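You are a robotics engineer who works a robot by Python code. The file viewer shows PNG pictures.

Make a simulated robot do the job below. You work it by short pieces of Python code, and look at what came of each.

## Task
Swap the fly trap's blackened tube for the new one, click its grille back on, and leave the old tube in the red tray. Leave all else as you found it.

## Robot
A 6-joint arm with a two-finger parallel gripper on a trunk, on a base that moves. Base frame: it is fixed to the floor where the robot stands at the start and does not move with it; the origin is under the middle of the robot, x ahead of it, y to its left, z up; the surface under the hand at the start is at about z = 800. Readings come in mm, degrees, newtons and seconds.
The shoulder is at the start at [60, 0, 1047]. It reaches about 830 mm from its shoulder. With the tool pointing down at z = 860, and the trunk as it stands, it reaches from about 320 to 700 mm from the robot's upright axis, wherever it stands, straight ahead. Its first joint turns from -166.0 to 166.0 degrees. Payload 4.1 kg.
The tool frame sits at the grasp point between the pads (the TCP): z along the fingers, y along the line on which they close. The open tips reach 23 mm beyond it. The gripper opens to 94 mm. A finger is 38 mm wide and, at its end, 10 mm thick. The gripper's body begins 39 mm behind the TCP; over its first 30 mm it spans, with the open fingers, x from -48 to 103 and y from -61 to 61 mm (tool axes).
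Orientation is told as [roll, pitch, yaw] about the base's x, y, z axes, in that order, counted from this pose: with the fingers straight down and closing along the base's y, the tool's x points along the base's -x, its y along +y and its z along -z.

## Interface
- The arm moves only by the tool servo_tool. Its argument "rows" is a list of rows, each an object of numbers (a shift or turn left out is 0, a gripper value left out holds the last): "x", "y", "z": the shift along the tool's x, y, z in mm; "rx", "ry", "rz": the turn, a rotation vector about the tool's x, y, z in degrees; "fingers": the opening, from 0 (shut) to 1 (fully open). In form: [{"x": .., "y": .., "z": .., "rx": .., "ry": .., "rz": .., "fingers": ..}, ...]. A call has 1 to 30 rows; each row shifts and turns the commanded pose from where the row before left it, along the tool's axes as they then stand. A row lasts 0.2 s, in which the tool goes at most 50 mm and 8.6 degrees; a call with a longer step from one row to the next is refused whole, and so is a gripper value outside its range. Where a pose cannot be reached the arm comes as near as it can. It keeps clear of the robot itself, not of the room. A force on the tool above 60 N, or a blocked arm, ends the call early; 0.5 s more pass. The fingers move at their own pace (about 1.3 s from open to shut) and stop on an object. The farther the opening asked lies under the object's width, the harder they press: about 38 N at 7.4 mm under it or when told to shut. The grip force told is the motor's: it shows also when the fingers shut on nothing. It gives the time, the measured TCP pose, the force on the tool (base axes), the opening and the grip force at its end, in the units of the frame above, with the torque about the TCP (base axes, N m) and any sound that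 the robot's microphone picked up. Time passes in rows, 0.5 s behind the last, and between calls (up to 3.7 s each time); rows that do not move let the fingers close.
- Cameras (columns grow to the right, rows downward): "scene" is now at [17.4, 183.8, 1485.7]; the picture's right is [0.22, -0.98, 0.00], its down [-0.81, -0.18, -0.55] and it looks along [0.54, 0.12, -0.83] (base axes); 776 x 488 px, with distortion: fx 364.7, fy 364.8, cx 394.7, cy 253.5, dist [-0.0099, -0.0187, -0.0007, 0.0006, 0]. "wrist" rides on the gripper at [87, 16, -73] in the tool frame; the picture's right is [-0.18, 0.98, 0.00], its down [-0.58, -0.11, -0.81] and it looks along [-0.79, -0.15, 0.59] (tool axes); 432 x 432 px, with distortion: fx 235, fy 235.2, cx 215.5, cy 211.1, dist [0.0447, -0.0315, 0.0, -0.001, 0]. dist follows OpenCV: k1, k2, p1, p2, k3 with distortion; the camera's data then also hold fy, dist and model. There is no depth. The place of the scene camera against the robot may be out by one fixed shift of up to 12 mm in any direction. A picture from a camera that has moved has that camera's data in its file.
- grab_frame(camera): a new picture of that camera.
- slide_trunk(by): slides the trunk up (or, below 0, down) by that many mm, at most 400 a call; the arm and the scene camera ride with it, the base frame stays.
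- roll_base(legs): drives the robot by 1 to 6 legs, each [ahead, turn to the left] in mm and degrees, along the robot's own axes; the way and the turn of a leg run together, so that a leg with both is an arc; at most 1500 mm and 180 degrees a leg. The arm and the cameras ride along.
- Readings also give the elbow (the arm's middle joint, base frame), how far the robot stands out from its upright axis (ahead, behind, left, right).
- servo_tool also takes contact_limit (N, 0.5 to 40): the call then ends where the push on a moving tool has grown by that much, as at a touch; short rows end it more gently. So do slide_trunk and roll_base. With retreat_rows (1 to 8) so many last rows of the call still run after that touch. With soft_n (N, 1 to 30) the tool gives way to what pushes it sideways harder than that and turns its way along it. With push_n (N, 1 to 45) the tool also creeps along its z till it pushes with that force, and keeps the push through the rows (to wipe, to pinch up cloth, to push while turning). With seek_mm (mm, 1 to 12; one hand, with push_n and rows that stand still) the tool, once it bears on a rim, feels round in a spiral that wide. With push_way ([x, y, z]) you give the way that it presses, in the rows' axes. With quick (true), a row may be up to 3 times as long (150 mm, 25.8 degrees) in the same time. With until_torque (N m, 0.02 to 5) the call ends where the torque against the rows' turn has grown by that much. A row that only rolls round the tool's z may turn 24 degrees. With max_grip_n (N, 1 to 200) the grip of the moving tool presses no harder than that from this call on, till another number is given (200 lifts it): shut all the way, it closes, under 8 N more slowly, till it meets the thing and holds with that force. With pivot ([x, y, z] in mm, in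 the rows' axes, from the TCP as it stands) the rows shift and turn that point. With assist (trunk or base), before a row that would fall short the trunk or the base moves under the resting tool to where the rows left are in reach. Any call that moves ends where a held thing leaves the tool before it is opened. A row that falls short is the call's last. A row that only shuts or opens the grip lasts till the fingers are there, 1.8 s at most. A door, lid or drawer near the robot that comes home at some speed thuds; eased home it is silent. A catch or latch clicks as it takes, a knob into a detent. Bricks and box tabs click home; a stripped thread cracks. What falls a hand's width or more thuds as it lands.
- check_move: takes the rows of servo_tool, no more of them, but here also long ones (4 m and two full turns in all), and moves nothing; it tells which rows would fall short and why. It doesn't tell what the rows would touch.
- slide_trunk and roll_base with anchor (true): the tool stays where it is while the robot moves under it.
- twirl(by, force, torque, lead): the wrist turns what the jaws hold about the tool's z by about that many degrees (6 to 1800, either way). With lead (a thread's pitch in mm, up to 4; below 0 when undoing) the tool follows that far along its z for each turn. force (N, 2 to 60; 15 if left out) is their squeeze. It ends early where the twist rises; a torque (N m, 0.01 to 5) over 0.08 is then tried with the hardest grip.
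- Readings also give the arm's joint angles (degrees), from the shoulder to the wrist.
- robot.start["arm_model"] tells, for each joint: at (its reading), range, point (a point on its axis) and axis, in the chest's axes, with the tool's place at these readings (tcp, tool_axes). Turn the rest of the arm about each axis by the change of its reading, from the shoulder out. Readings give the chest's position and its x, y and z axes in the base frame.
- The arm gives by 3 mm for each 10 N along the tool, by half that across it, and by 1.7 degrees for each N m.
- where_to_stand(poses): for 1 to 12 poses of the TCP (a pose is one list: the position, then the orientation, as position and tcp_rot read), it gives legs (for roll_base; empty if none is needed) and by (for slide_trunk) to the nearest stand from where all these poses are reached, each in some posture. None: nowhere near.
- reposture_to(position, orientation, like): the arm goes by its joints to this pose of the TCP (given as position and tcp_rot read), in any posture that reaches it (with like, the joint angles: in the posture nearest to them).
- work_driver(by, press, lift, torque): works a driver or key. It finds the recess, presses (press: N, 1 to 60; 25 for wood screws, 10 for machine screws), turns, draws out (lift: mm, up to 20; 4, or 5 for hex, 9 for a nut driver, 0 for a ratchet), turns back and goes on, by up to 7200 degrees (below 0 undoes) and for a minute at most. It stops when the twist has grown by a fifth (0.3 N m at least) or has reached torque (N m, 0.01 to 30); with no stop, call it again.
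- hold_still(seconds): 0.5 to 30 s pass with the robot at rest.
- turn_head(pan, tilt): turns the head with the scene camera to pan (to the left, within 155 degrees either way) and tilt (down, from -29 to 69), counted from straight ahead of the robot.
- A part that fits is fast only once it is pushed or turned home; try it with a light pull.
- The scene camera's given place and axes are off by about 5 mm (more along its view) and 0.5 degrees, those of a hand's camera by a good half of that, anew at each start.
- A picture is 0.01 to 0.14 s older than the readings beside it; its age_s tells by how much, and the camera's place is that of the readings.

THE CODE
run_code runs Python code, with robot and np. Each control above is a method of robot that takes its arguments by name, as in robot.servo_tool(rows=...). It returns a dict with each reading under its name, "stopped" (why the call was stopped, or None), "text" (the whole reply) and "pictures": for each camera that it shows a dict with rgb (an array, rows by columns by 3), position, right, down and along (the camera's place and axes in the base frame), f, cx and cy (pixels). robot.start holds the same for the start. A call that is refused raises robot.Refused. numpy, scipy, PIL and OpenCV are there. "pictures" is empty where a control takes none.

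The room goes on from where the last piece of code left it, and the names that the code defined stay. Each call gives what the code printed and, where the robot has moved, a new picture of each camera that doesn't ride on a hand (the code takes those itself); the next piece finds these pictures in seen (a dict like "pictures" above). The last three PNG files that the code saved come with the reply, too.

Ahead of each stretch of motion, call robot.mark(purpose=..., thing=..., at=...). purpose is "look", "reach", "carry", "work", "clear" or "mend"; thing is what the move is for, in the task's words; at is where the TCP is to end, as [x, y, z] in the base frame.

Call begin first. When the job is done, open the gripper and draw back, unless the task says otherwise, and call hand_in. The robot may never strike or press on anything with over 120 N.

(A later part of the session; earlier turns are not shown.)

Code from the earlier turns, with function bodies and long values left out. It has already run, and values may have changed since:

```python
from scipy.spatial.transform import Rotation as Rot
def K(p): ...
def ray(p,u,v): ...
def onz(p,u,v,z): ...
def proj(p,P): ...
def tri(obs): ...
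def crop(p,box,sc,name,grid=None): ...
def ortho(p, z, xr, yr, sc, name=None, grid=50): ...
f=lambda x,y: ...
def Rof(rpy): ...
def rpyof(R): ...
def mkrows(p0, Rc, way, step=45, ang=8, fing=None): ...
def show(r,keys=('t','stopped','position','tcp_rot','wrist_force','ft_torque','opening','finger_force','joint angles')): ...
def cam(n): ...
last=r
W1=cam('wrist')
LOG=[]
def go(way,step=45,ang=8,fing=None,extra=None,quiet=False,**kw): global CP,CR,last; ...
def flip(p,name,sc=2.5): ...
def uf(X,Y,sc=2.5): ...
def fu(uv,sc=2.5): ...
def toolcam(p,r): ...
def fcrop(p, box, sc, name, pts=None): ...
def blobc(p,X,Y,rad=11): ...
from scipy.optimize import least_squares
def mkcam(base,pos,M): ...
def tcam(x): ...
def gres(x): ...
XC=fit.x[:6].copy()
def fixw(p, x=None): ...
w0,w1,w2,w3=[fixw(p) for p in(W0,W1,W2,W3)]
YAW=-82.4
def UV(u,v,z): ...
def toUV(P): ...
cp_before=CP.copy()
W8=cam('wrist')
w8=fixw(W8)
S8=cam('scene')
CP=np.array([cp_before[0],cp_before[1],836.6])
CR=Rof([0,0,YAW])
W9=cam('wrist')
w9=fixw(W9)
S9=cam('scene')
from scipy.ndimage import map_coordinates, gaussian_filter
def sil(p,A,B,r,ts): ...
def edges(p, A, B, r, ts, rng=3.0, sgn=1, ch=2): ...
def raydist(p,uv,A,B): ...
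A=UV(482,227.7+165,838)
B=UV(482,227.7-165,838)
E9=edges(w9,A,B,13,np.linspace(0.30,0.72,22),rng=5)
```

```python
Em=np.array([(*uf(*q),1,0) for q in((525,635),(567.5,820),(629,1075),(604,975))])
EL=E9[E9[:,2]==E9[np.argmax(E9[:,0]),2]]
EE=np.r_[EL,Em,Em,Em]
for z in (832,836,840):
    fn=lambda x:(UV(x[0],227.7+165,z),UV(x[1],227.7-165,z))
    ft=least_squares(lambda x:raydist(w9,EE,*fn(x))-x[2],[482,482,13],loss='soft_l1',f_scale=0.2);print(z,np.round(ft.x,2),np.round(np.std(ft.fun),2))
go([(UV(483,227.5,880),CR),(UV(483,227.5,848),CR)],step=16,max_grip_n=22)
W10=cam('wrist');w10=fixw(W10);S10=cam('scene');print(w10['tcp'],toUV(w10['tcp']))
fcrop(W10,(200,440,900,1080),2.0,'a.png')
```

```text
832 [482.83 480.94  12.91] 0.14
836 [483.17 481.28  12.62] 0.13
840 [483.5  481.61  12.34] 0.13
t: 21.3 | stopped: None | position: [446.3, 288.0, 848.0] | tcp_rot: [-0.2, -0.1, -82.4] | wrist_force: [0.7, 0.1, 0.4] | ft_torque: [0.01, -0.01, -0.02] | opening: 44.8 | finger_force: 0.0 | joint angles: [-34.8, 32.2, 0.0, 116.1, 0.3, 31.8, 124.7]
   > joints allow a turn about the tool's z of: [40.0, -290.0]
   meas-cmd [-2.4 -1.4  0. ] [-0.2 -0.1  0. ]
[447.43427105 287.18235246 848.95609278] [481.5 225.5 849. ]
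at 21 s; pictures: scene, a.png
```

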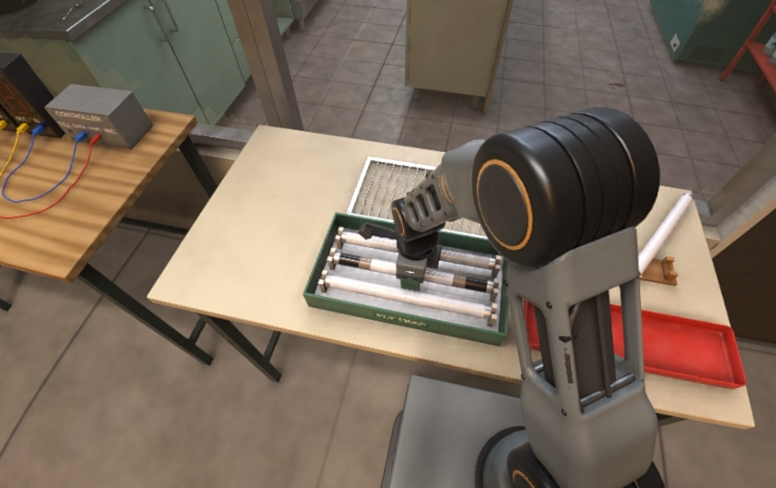

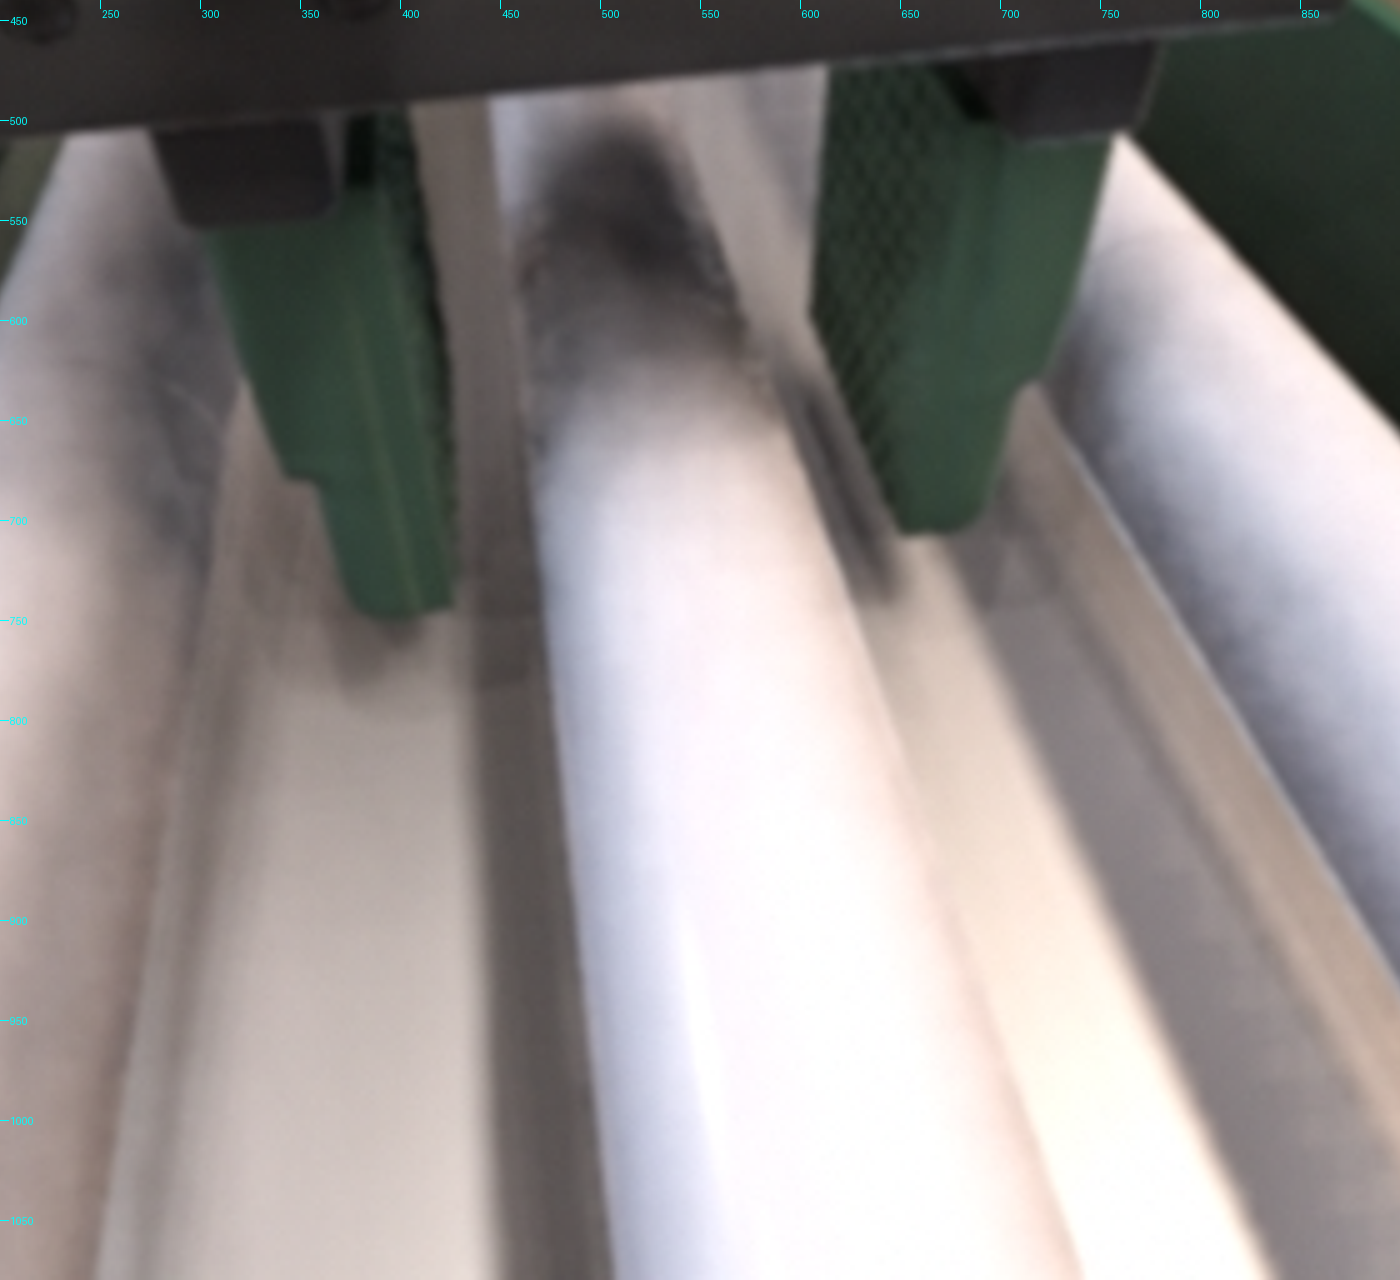

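```python
T=tcam(XC)
def Tw(p): q=dict(T);q['rgb']=p['rgb'];return q
c2=lambda x,y:uf(200+x/2,440+y/2)
E10=np.array([c2(*q) for q in((492,110),(500,250),(540,560),(565,830),(590,1070),(613,1270),(690,160),(742,300),(800,460),(850,600),(1000,1040),(1083,1265))])
def fit_tool(E,r=None,x0=(0,0,12,12)):
    fn=lambda x:(np.array([100,x[0],x[2]]),np.array([-100,x[1],x[3]]))
    ft=least_squares(lambda x:raydist(T,E,*fn(x))-r,list(x0));return np.round(ft.x,2),np.round(np.std(ft.fun),2)
for r in (12.5,13): print(r,fit_tool(E10,r))
def ridge(p,box,name,sc=5):
    g=p['rgb'].astype(float).mean(2);h=(g-gaussian_filter(g,2.5))/(gaussian_filter(g,4)+10)
    q=dict(p);q['rgb']=np.repeat(np.clip(128+h*2500,0,255).astype('u1')[...,None],3,2);fcrop(q,box,sc,name)
ridge(W10,(400,480,660,740),'a.png',4)
for z in (832,834,836,838):
    ft=least_squares(lambda x:np.r_[raydist(w9,EE,UV(x[0],392,z),UV(x[1],62,z))-x[2],raydist(w10,E10,UV(x[0],392,z),UV(x[1],62,z))-x[2]],[482,482,13]);print(z,np.round(ft.x,2),np.round(np.std(ft.fun),2))
```

```text
12.5 (array([ 3.36,  1.6 ,  9.37, 10.47]), np.float64(0.23))
13 (array([ 2.85,  1.09, 12.77, 13.87]), np.float64(0.24))
832 [483.52 480.71  13.08] 0.55
834 [483.79 480.86  12.89] 0.56
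836 [484.07 481.01  12.7 ] 0.59
838 [484.34 481.15  12.51] 0.63
at 21 s; pictures: a.png
```

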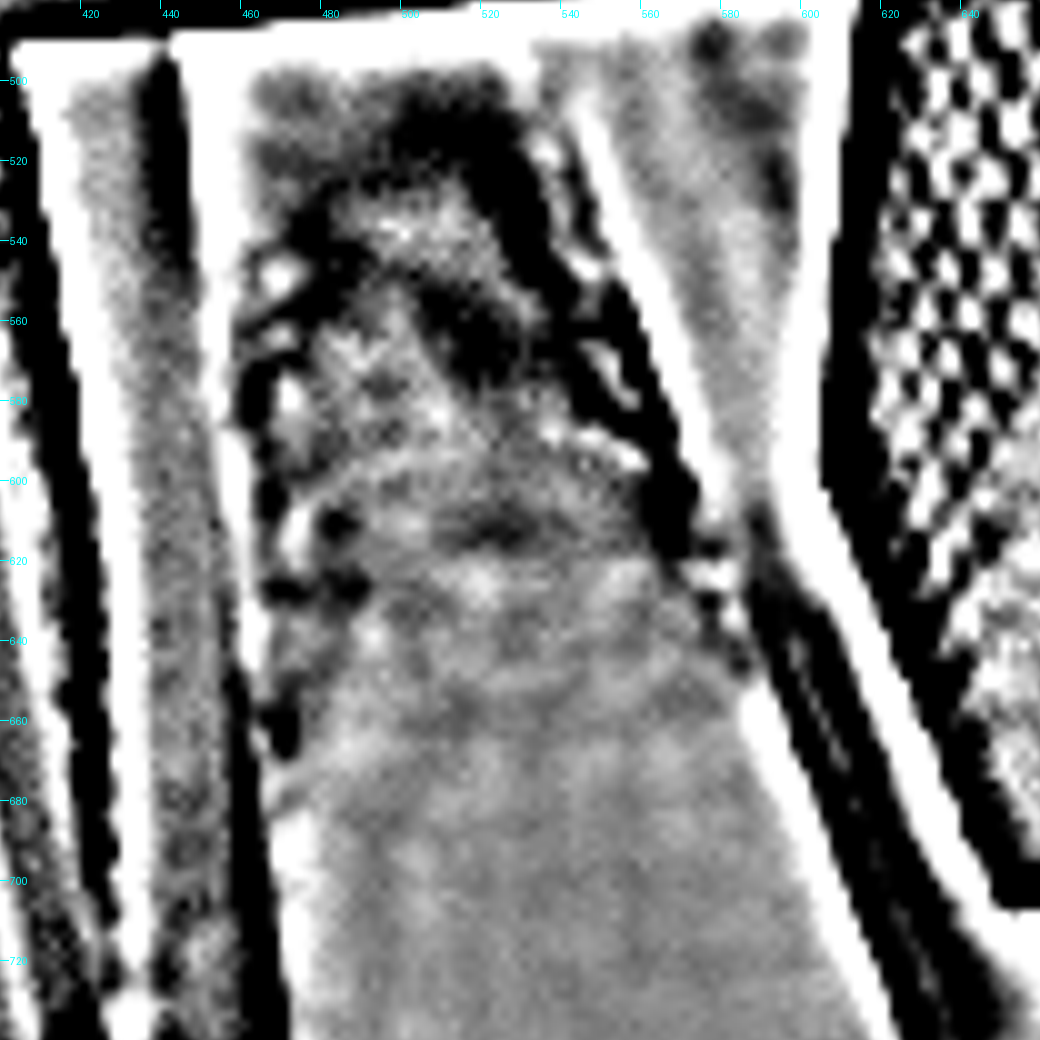

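```python
X,e=tri([(w9,*uf(538,816)),(w10,*uf(522,590))]);print('seam top',toUV(X),e)
go([(UV(484.8,228.5,845.5),CR)],fing=0.0,extra=[dict(fingers=0.0)]*6,max_grip_n=22)
T_grip=(CP.copy(),CR.copy(),last)
W11=cam('wrist');w11=fixw(W11);S11=cam('scene');print(w11['tcp'],toUV(w11['tcp']),toUV(last['position']))
fcrop(W11,(200,440,900,1080),2.0,'a.png')
crop(S11,(300,220,520,330),6.5,'b.png',10)
```

```text
seam top [481.2 225.4 846.3] [1.8, 1.8]
t: 23.0 | stopped: None | position: [447.8, 290.2, 845.8] | tcp_rot: [-0.2, -0.1, -82.4] | wrist_force: [-3.1, 2.0, 0.6] | ft_torque: [-0.01, -0.02, -0.03] | opening: 24.8 | finger_force: 22.5 | joint angles: [-34.9, 32.8, 0.0, 115.5, 0.3, 31.8, 124.7]
   > mean force: [-1.21, 0.35, 0.25]
   > joints allow a turn about the tool's z of: [40.0, -290.0]
   meas-cmd [-2.5 -0.4  0.3] [-0.2 -0.1  0. ]
[447.79583021 289.86913543 846.25761886] [482.2 228.1 846.3] [482.2 228.4 845.8]
at 23 s; pictures: scene, a.png, b.png
```

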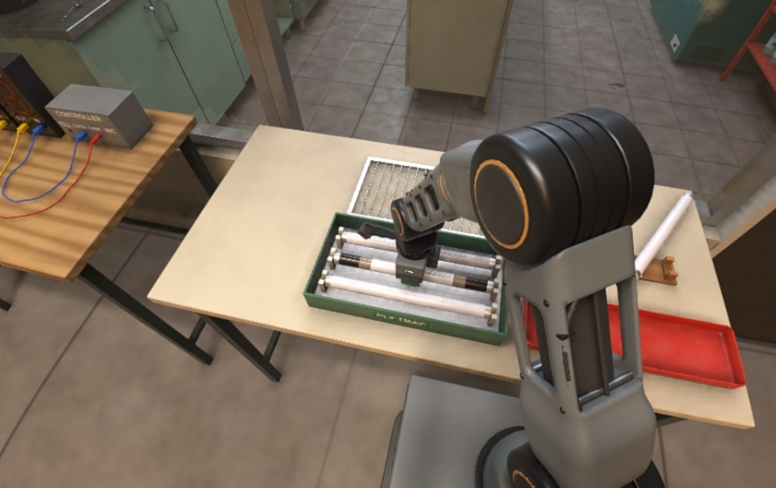

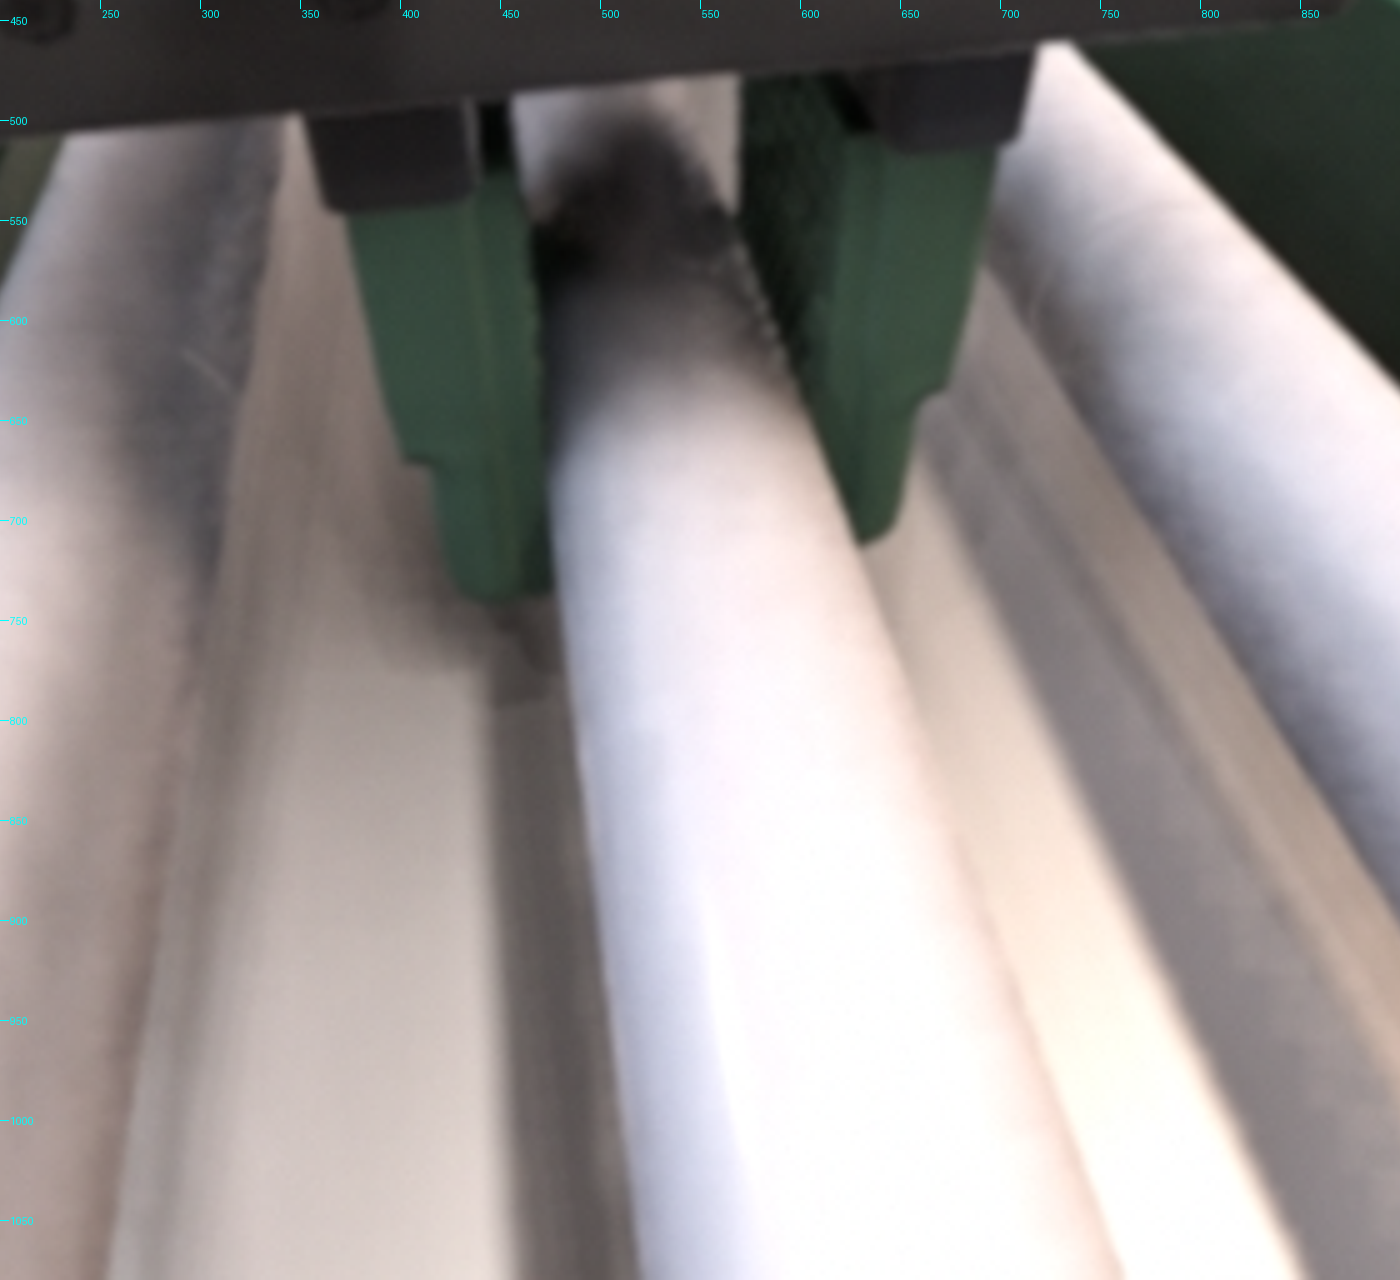

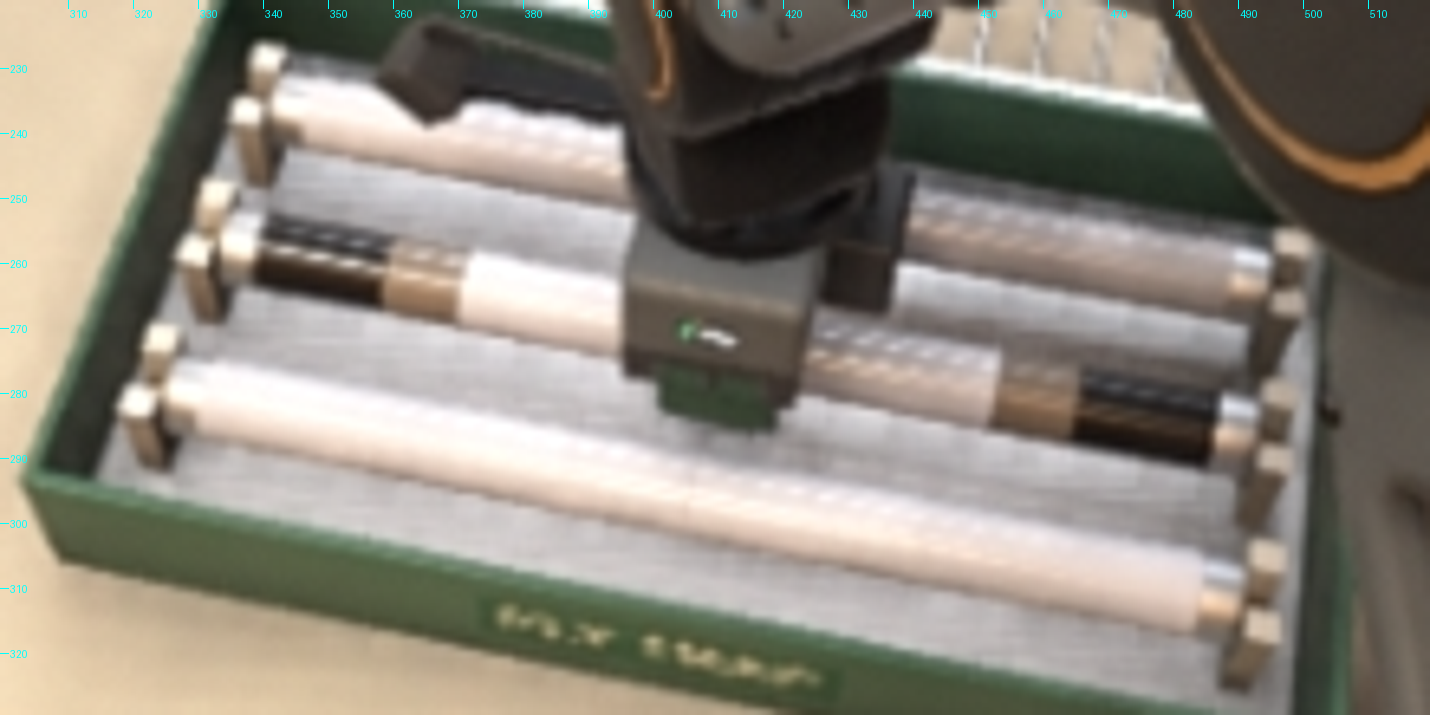

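```python
robot.mark(purpose='work',thing='blackened tube',at=(CP+[0,0,27]).tolist())
cp_before=CP.copy()
go([(CP+[0,0,27],CR)],step=1.5,contact_limit=26)
W12=cam('wrist');w12=fixw(W12);S12=cam('scene');print(w12['tcp'],toUV(w12['tcp']),toUV(last['position']))
fcrop(W12,(200,440,900,1080),2.0,'a.png')
crop(S12,(300,220,520,330),6.5,'b.png',10)
```

```text
t: 27.1 | stopped: None | position: [450.3, 291.6, 872.9] | tcp_rot: [-0.2, -0.1, -82.4] | wrist_force: [0.2, 0.5, -0.8] | ft_torque: [-0.01, 0.05, -0.01] | opening: 24.7 | finger_force: 22.4 | joint angles: [-35.0, 29.1, 0.0, 115.2, 0.2, 35.8, 124.9]
   > joints allow a turn about the tool's z of: [40.0, -290.0]
   > heard: pop
   meas-cmd [-0.   1.   0.4] [-0.2 -0.1  0. ]
[449.37307119 291.78176168 873.74487914] [484.  229.8 873.7] [484.9 229.5 872.9]
at 27 s; pictures: scene, a.png, b.png
```

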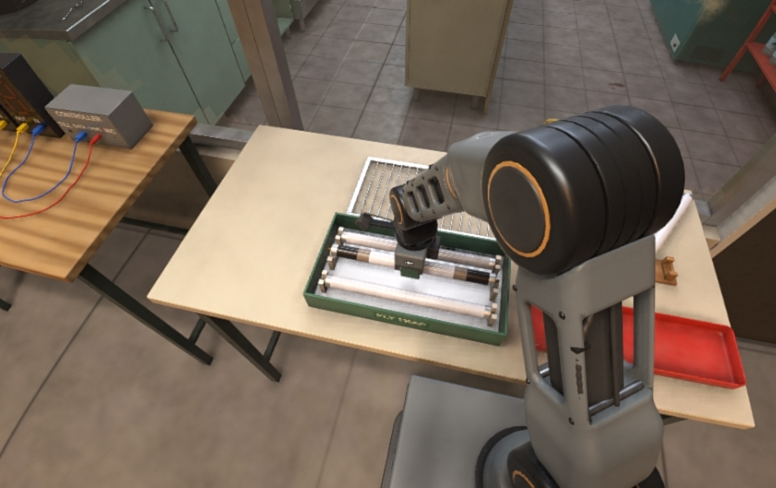

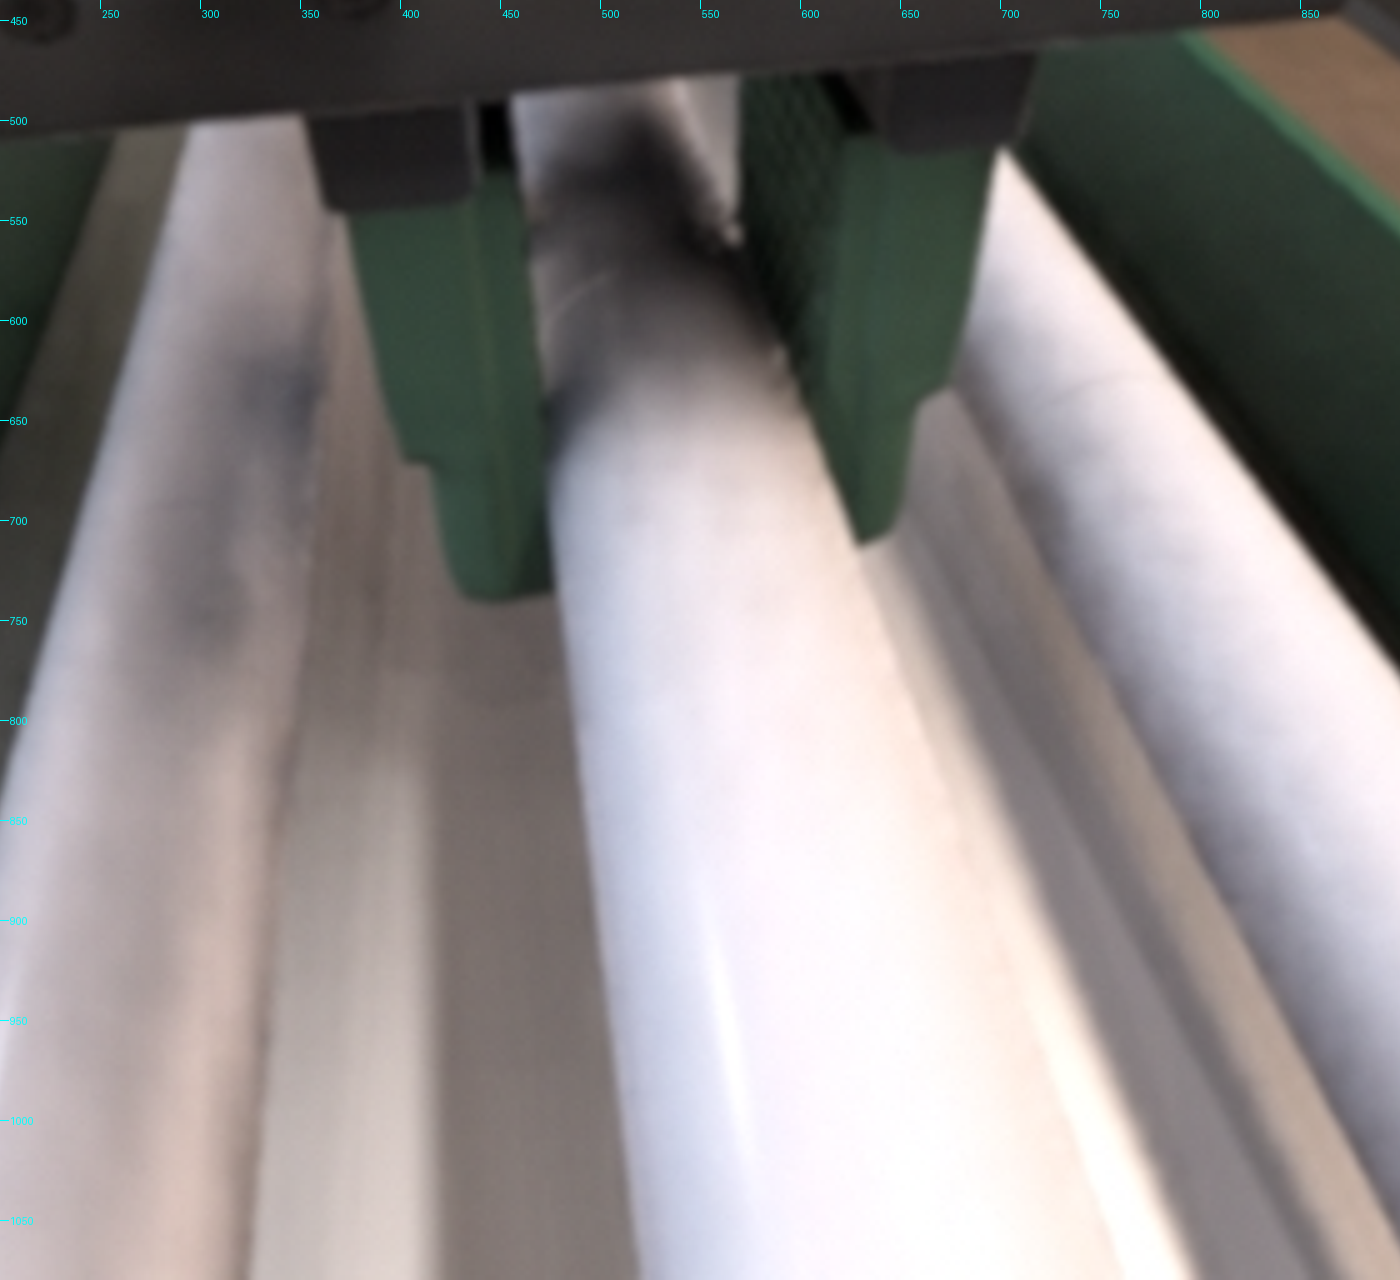

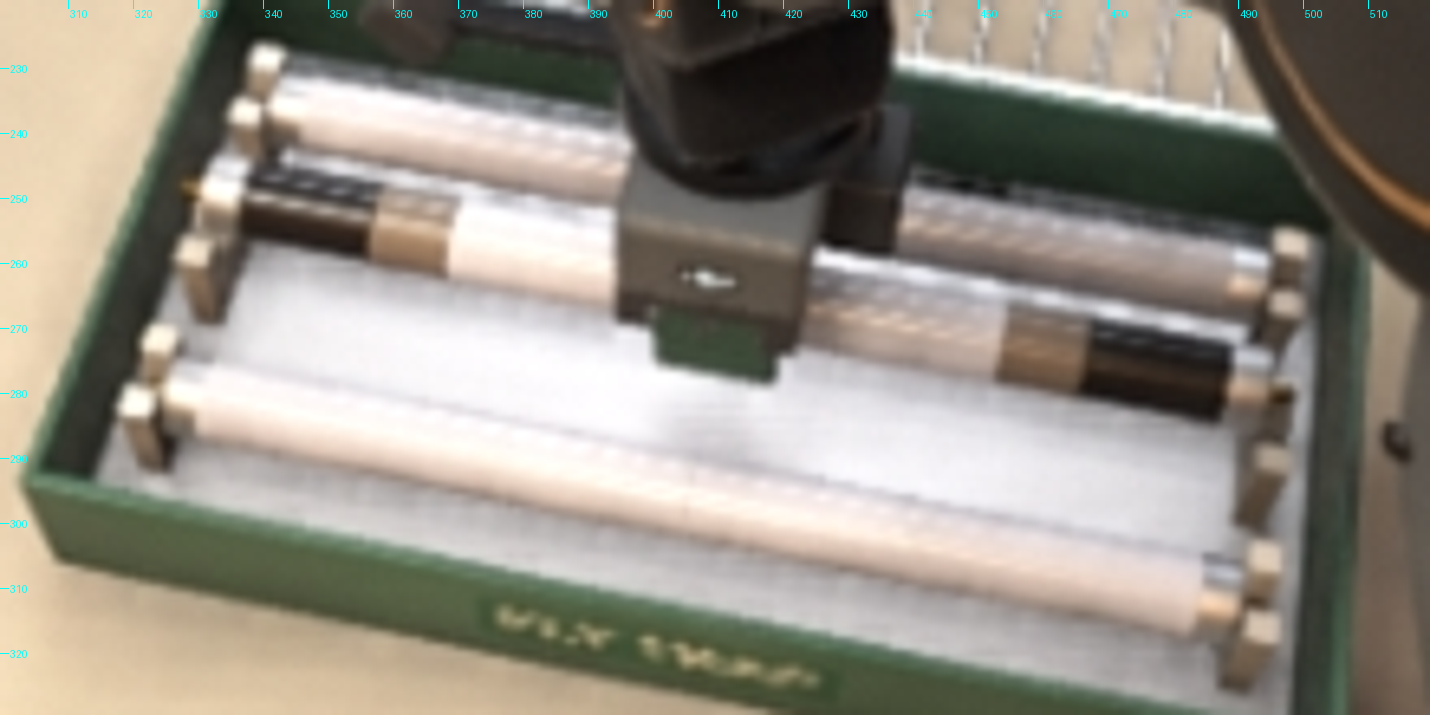

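```python
def orthoUV(p,z,ur,vr,sc,name,grid=50):
    Rz=Rot.from_euler('z',-7.6,degrees=True).as_matrix();q=dict(p)
    for k in('position','right','down','along'): q[k]=Rz@p[k]
    return ortho(q,z,ur,vr,sc,name,grid)
orthoUV(w0,803,(340,700),(-450,50),2.6,'a.png')
orthoUV(w2,803,(340,700),(-450,50),2.6,'b.png')
orthoUV(S8,803,(340,950),(-450,50),2,'c.png')
```

```text
at 27 s; pictures: a.png, b.png, c.png
```

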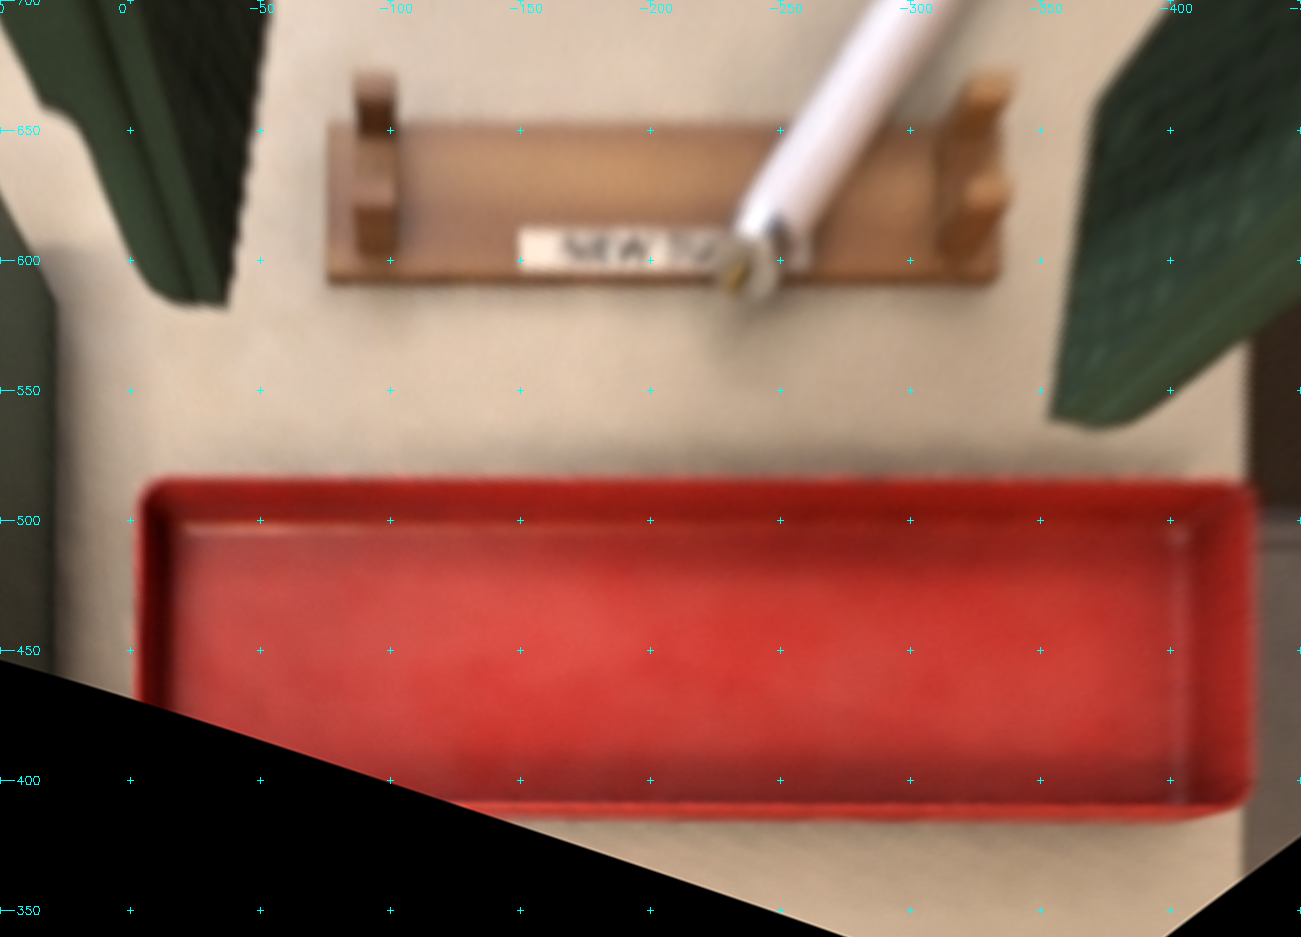

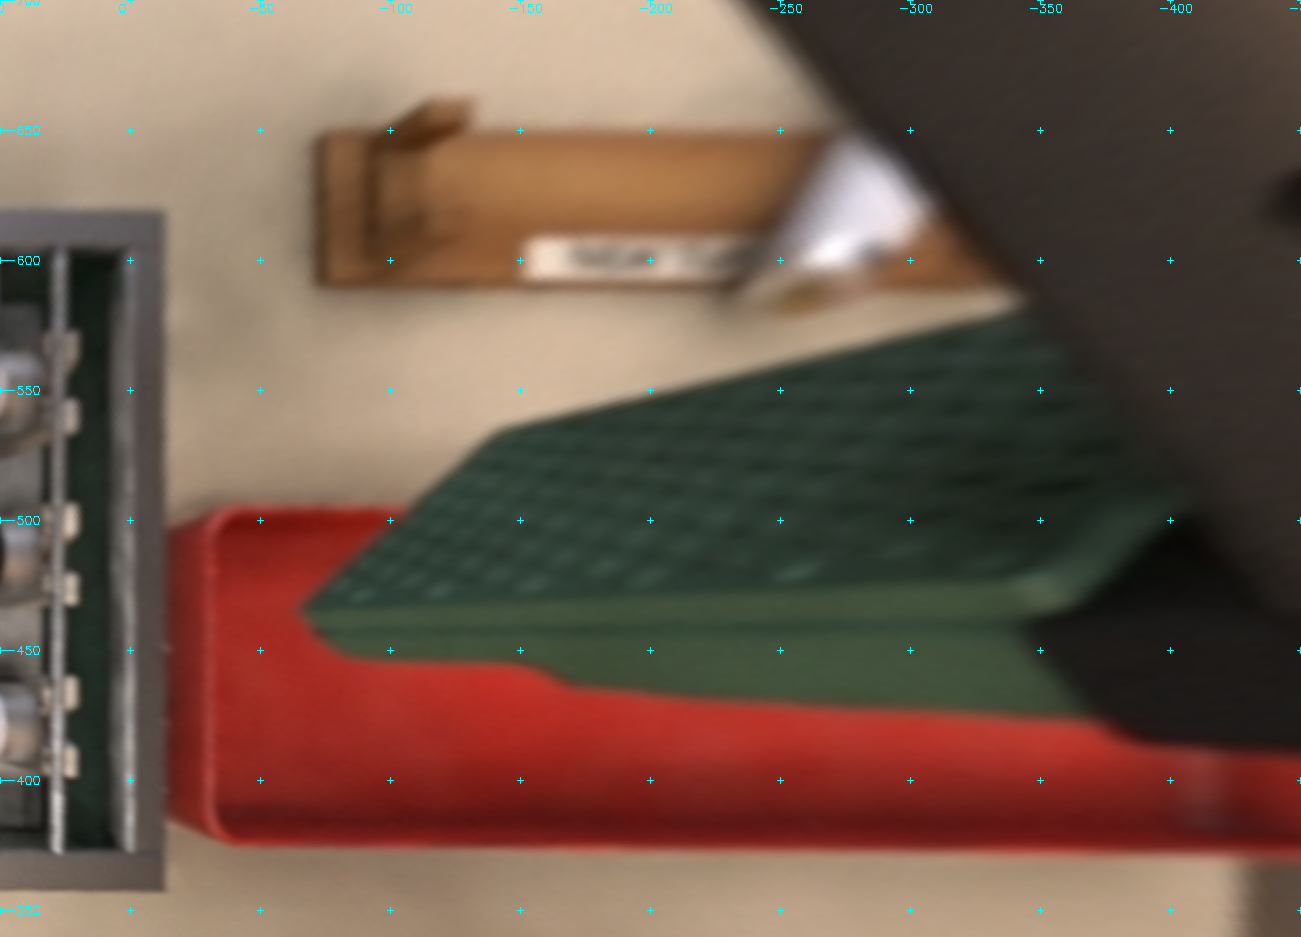

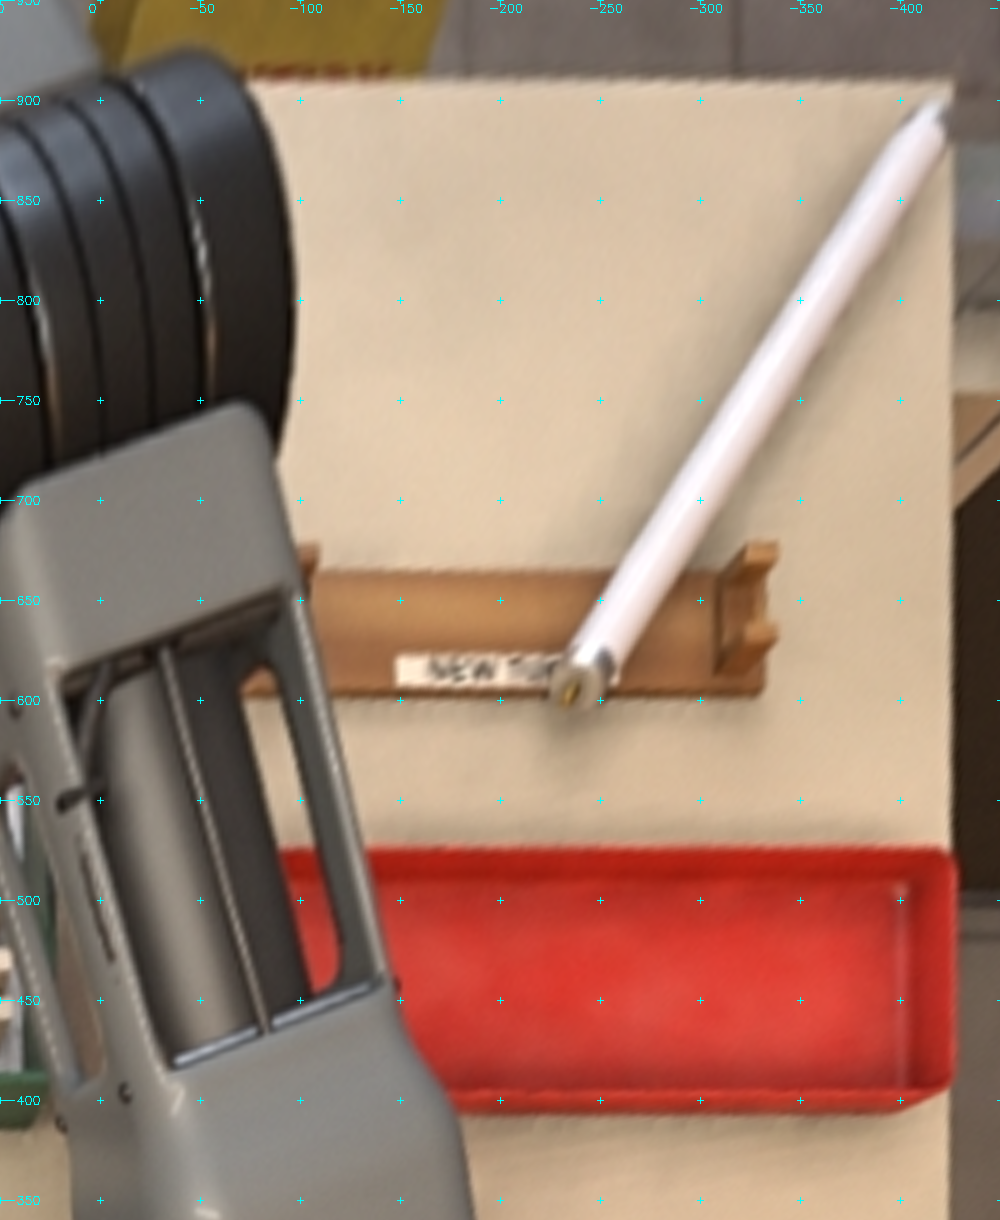

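```python
robot.mark(purpose='carry',thing='blackened tube',at=UV(443,-211,828).tolist())
go([(UV(484.5,228,895),CR),(UV(481,195,912),CR),(UV(446,-180,905),CR),(UV(443,-207,885),CR),(UV(443,-211,848),CR)],step=38)
W13=cam('wrist');w13=fixw(W13);S13=cam('scene');print(toUV(w13['tcp']),toUV(last['position']))
flip(W13,'a.png',2.2)
crop(S13,(500,240,776,420),5,'b.png',10)
```

```text
t: 30.5 | stopped: None | position: [466.9, -147.1, 853.7] | tcp_rot: [-0.2, -0.1, -82.4] | wrist_force: [-0.1, 0.4, -1.1] | ft_torque: [-0.02, -0.01, -0.01] | opening: 24.7 | finger_force: 22.2 | joint angles: [34.6, 25.9, 0.0, 126.6, -0.2, 27.7, 55.6]
   > joints allow a turn about the tool's z of: [110.0, -220.0]
   meas-cmd [-0.1  3.5  5.7] [-0.2 -0.1  0. ]
[ 443.5 -208.8  855.3] [ 443.3 -207.6  853.7]
at 31 s; pictures: scene, a.png, b.png
```

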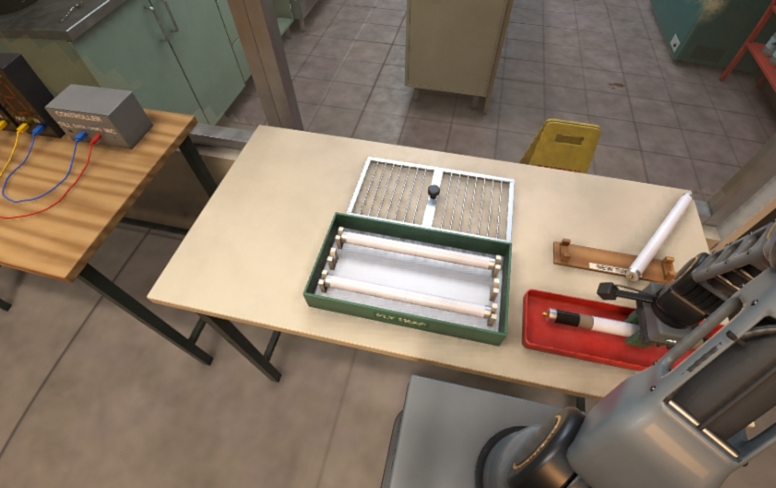

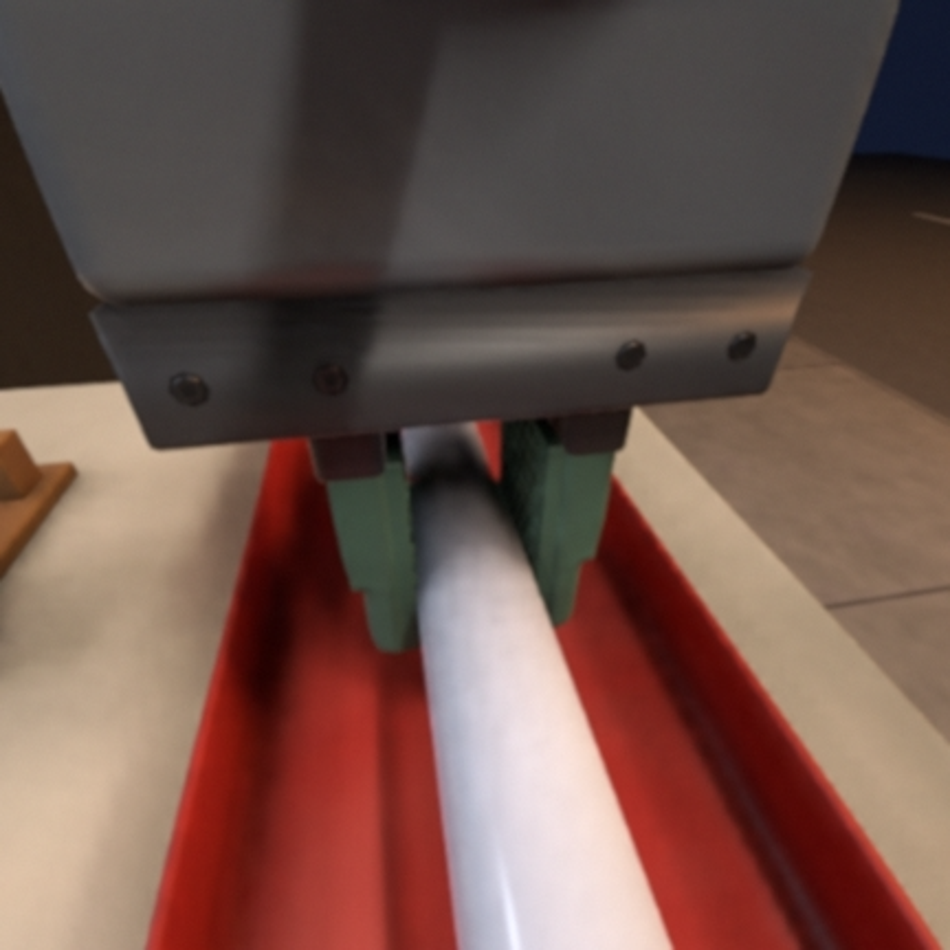

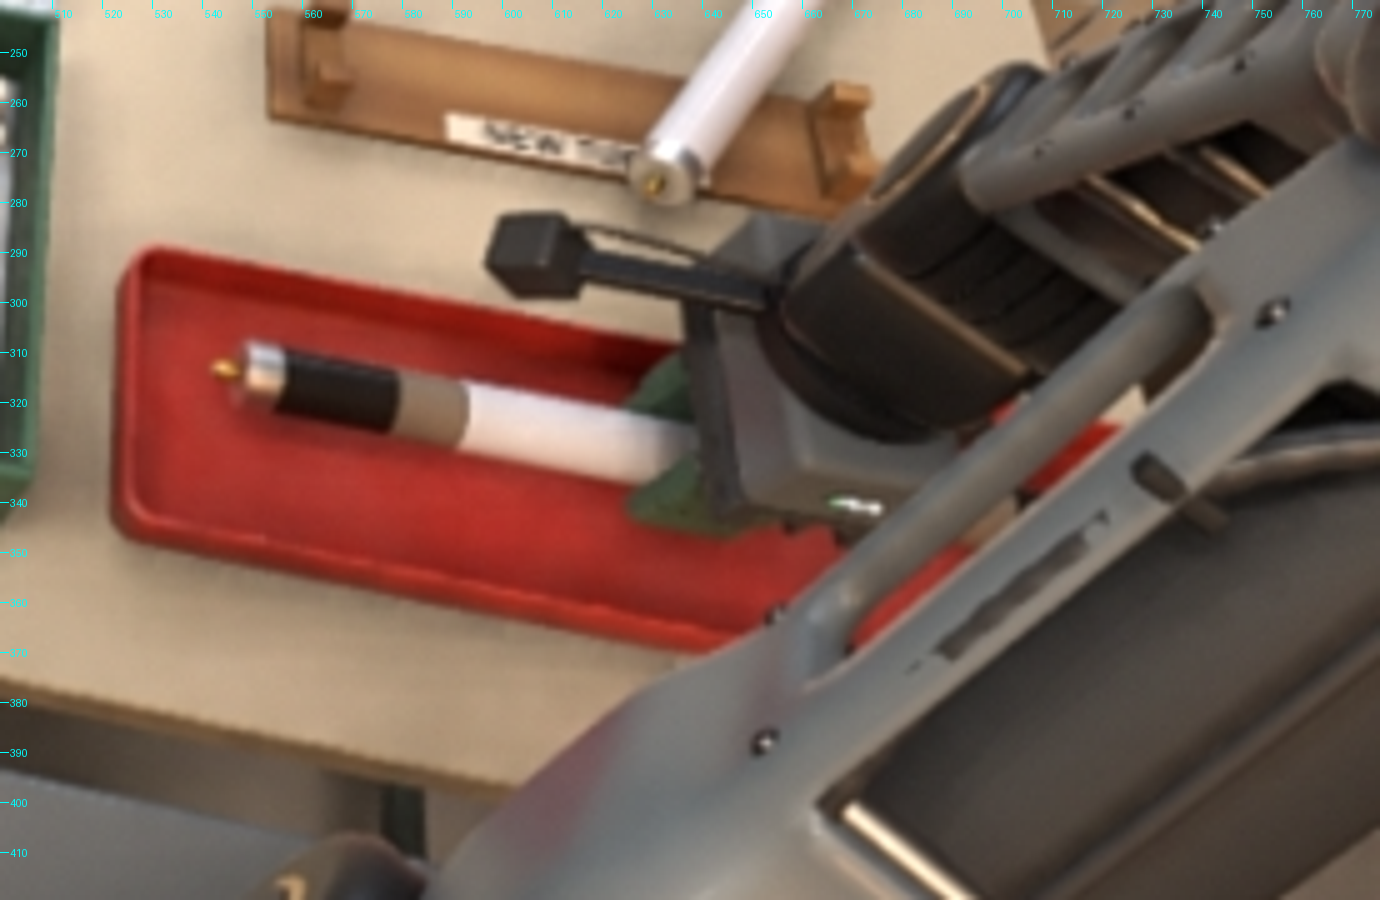

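```python
print([ (l[2]['trunk travel left (down, up)'],l[2]['chest position']) for l in LOG[-5:]])
def sync(w=None):
    global CP
    P=np.array(last['position'])
    if w is not None: P=(P+w['tcp'])/2
    CP=P.copy()
sync(w13)
cp_before=CP.copy()
go([(UV(443,-210,838),CR),(UV(443,-210,822),CR)],step=2.5,contact_limit=3.5)
W14=cam('wrist');w14=fixw(W14);print(toUV(w14['tcp']),toUV(last['position']))
flip(W14,'a.png',2.2)
```

```text
[([-477.0, 113.0], [88.8, 6.4, 1048.2]), ([-477.0, 113.0], [88.7, 6.6, 1048.2]), ([-477.0, 113.0], [88.4, 6.7, 1048.2]), ([-477.0, 113.0], [88.7, 6.6, 1048.2]), ([-477.0, 113.0], [88.8, 6.3, 1048.2])]
t: 33.2 | stopped: stopped in row 11: the force on the tool changed by as much as was asked; the commanded pose now lies on the row's line, as far along as the tool got | position: [465.8, -150.9, 826.8] | tcp_rot: [-0.1, 0.0, -82.4] | wrist_force: [0.2, 0.2, 0.6] | ft_torque: [0.0, -0.02, -0.01] | opening: 24.7 | finger_force: 22.3 | joint angles: [35.3, 30.6, 0.0, 125.8, -0.2, 23.6, 54.9]
   > joints allow a turn about the tool's z of: [110.0, -220.0]
   > stopped in row 11: the force on the tool changed by as much as was asked; the commanded pose now lies on the row's line, as far along as the tool got
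   meas-cmd [0. 0. 0.] [0. 0. 0.]
[ 442.6 -212.7  826.7] [ 441.8 -211.2  826.8]
at 33 s; pictures: scene, a.png
```

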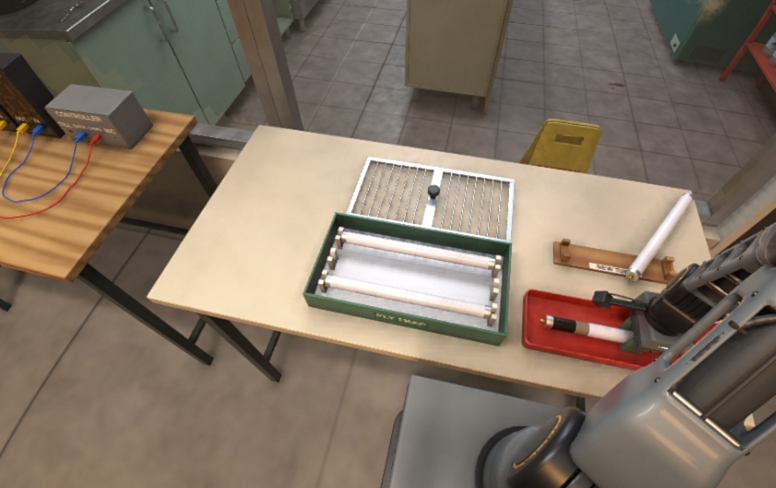

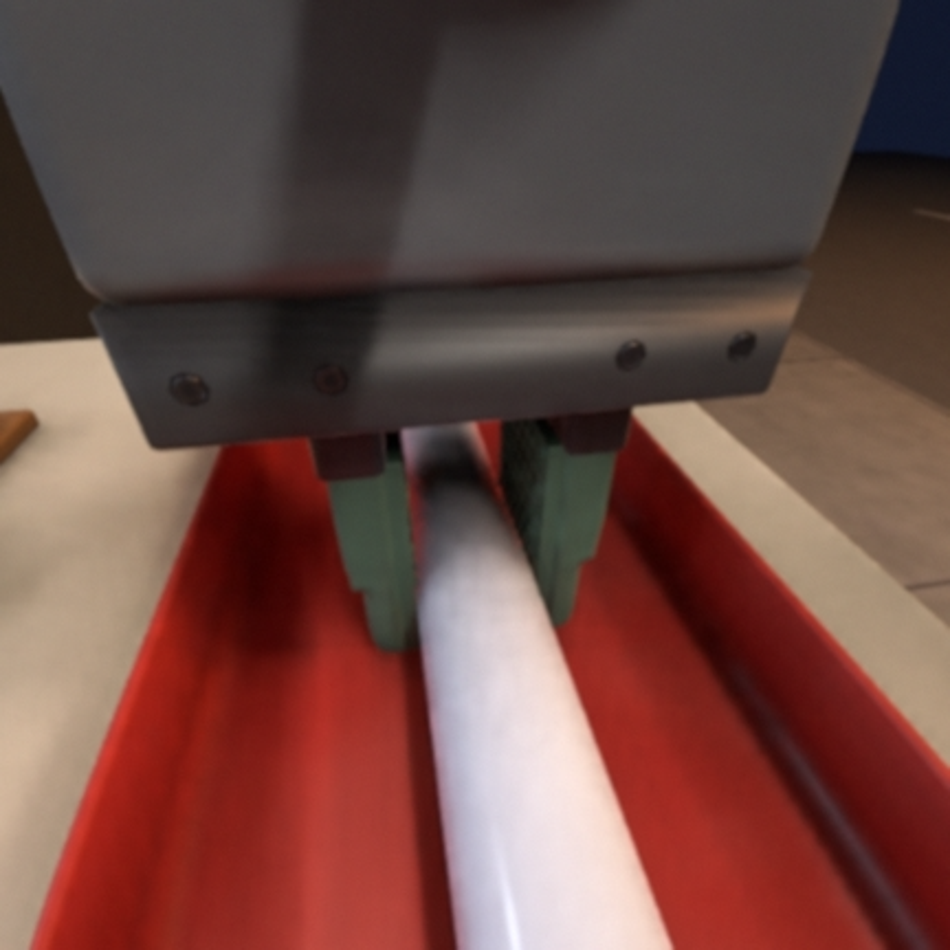

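```python
sync(w14);CR=Rof([0,0,YAW])
robot.mark(purpose='clear',thing='blackened tube',at=(CP+[0,0,50]).tolist())
go([(CP,CR)],fing=0.5)
W15=cam('wrist');flip(W15,'a.png',1.6)
fcrop(W1,(690,660,830,860),5,'b.png')
print('cap',[ (toUV(X),e) for X,e in [tri([(w0,199.5,162),(w1,*uf(751,798)),(w2,*uf(678,497))])]])
for z in(813,817): print(z,toUV(onz(S8,632,275,z)),toUV(onz(S8,687.5,195,z)),toUV(onz(w0,199.5,162,z)),toUV(onz(w0,179.5,242,z)),toUV(onz(w1,*uf(751,798),z)))
```

```text
t: 34.2 | stopped: None | position: [465.7, -150.8, 826.9] | tcp_rot: [-0.1, -0.1, -82.3] | wrist_force: [-0.3, 0.1, 0.1] | ft_torque: [0.0, 0.01, -0.01] | opening: 46.8 | finger_force: 0.1 | joint angles: [35.3, 30.6, 0.0, 125.9, -0.2, 23.6, 54.9]
   > mean force: [-0.31, -0.15, 0.33]
   > joints allow a turn about the tool's z of: [110.0, -220.0]
   meas-cmd [-0.6  0.8  0.2] [-0.1 -0.1  0.1]
cap [(array([ 583.7, -230.9,  819. ]), [1.4, 2.2, 0.9])]
813 [ 601.  -232.9  813. ] [ 878.1 -405.1  813. ] [ 586.7 -232.8  813. ] [ 846.4 -397.3  813. ] [ 589.2 -234.1  813. ]
817 [ 598.1 -230.5  817. ] [ 873.5 -401.6  817. ] [ 583.5 -231.3  817. ] [ 839.9 -393.7  817. ] [ 587.2 -232.1  817. ]
at 34 s; pictures: scene, a.png, b.png
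```

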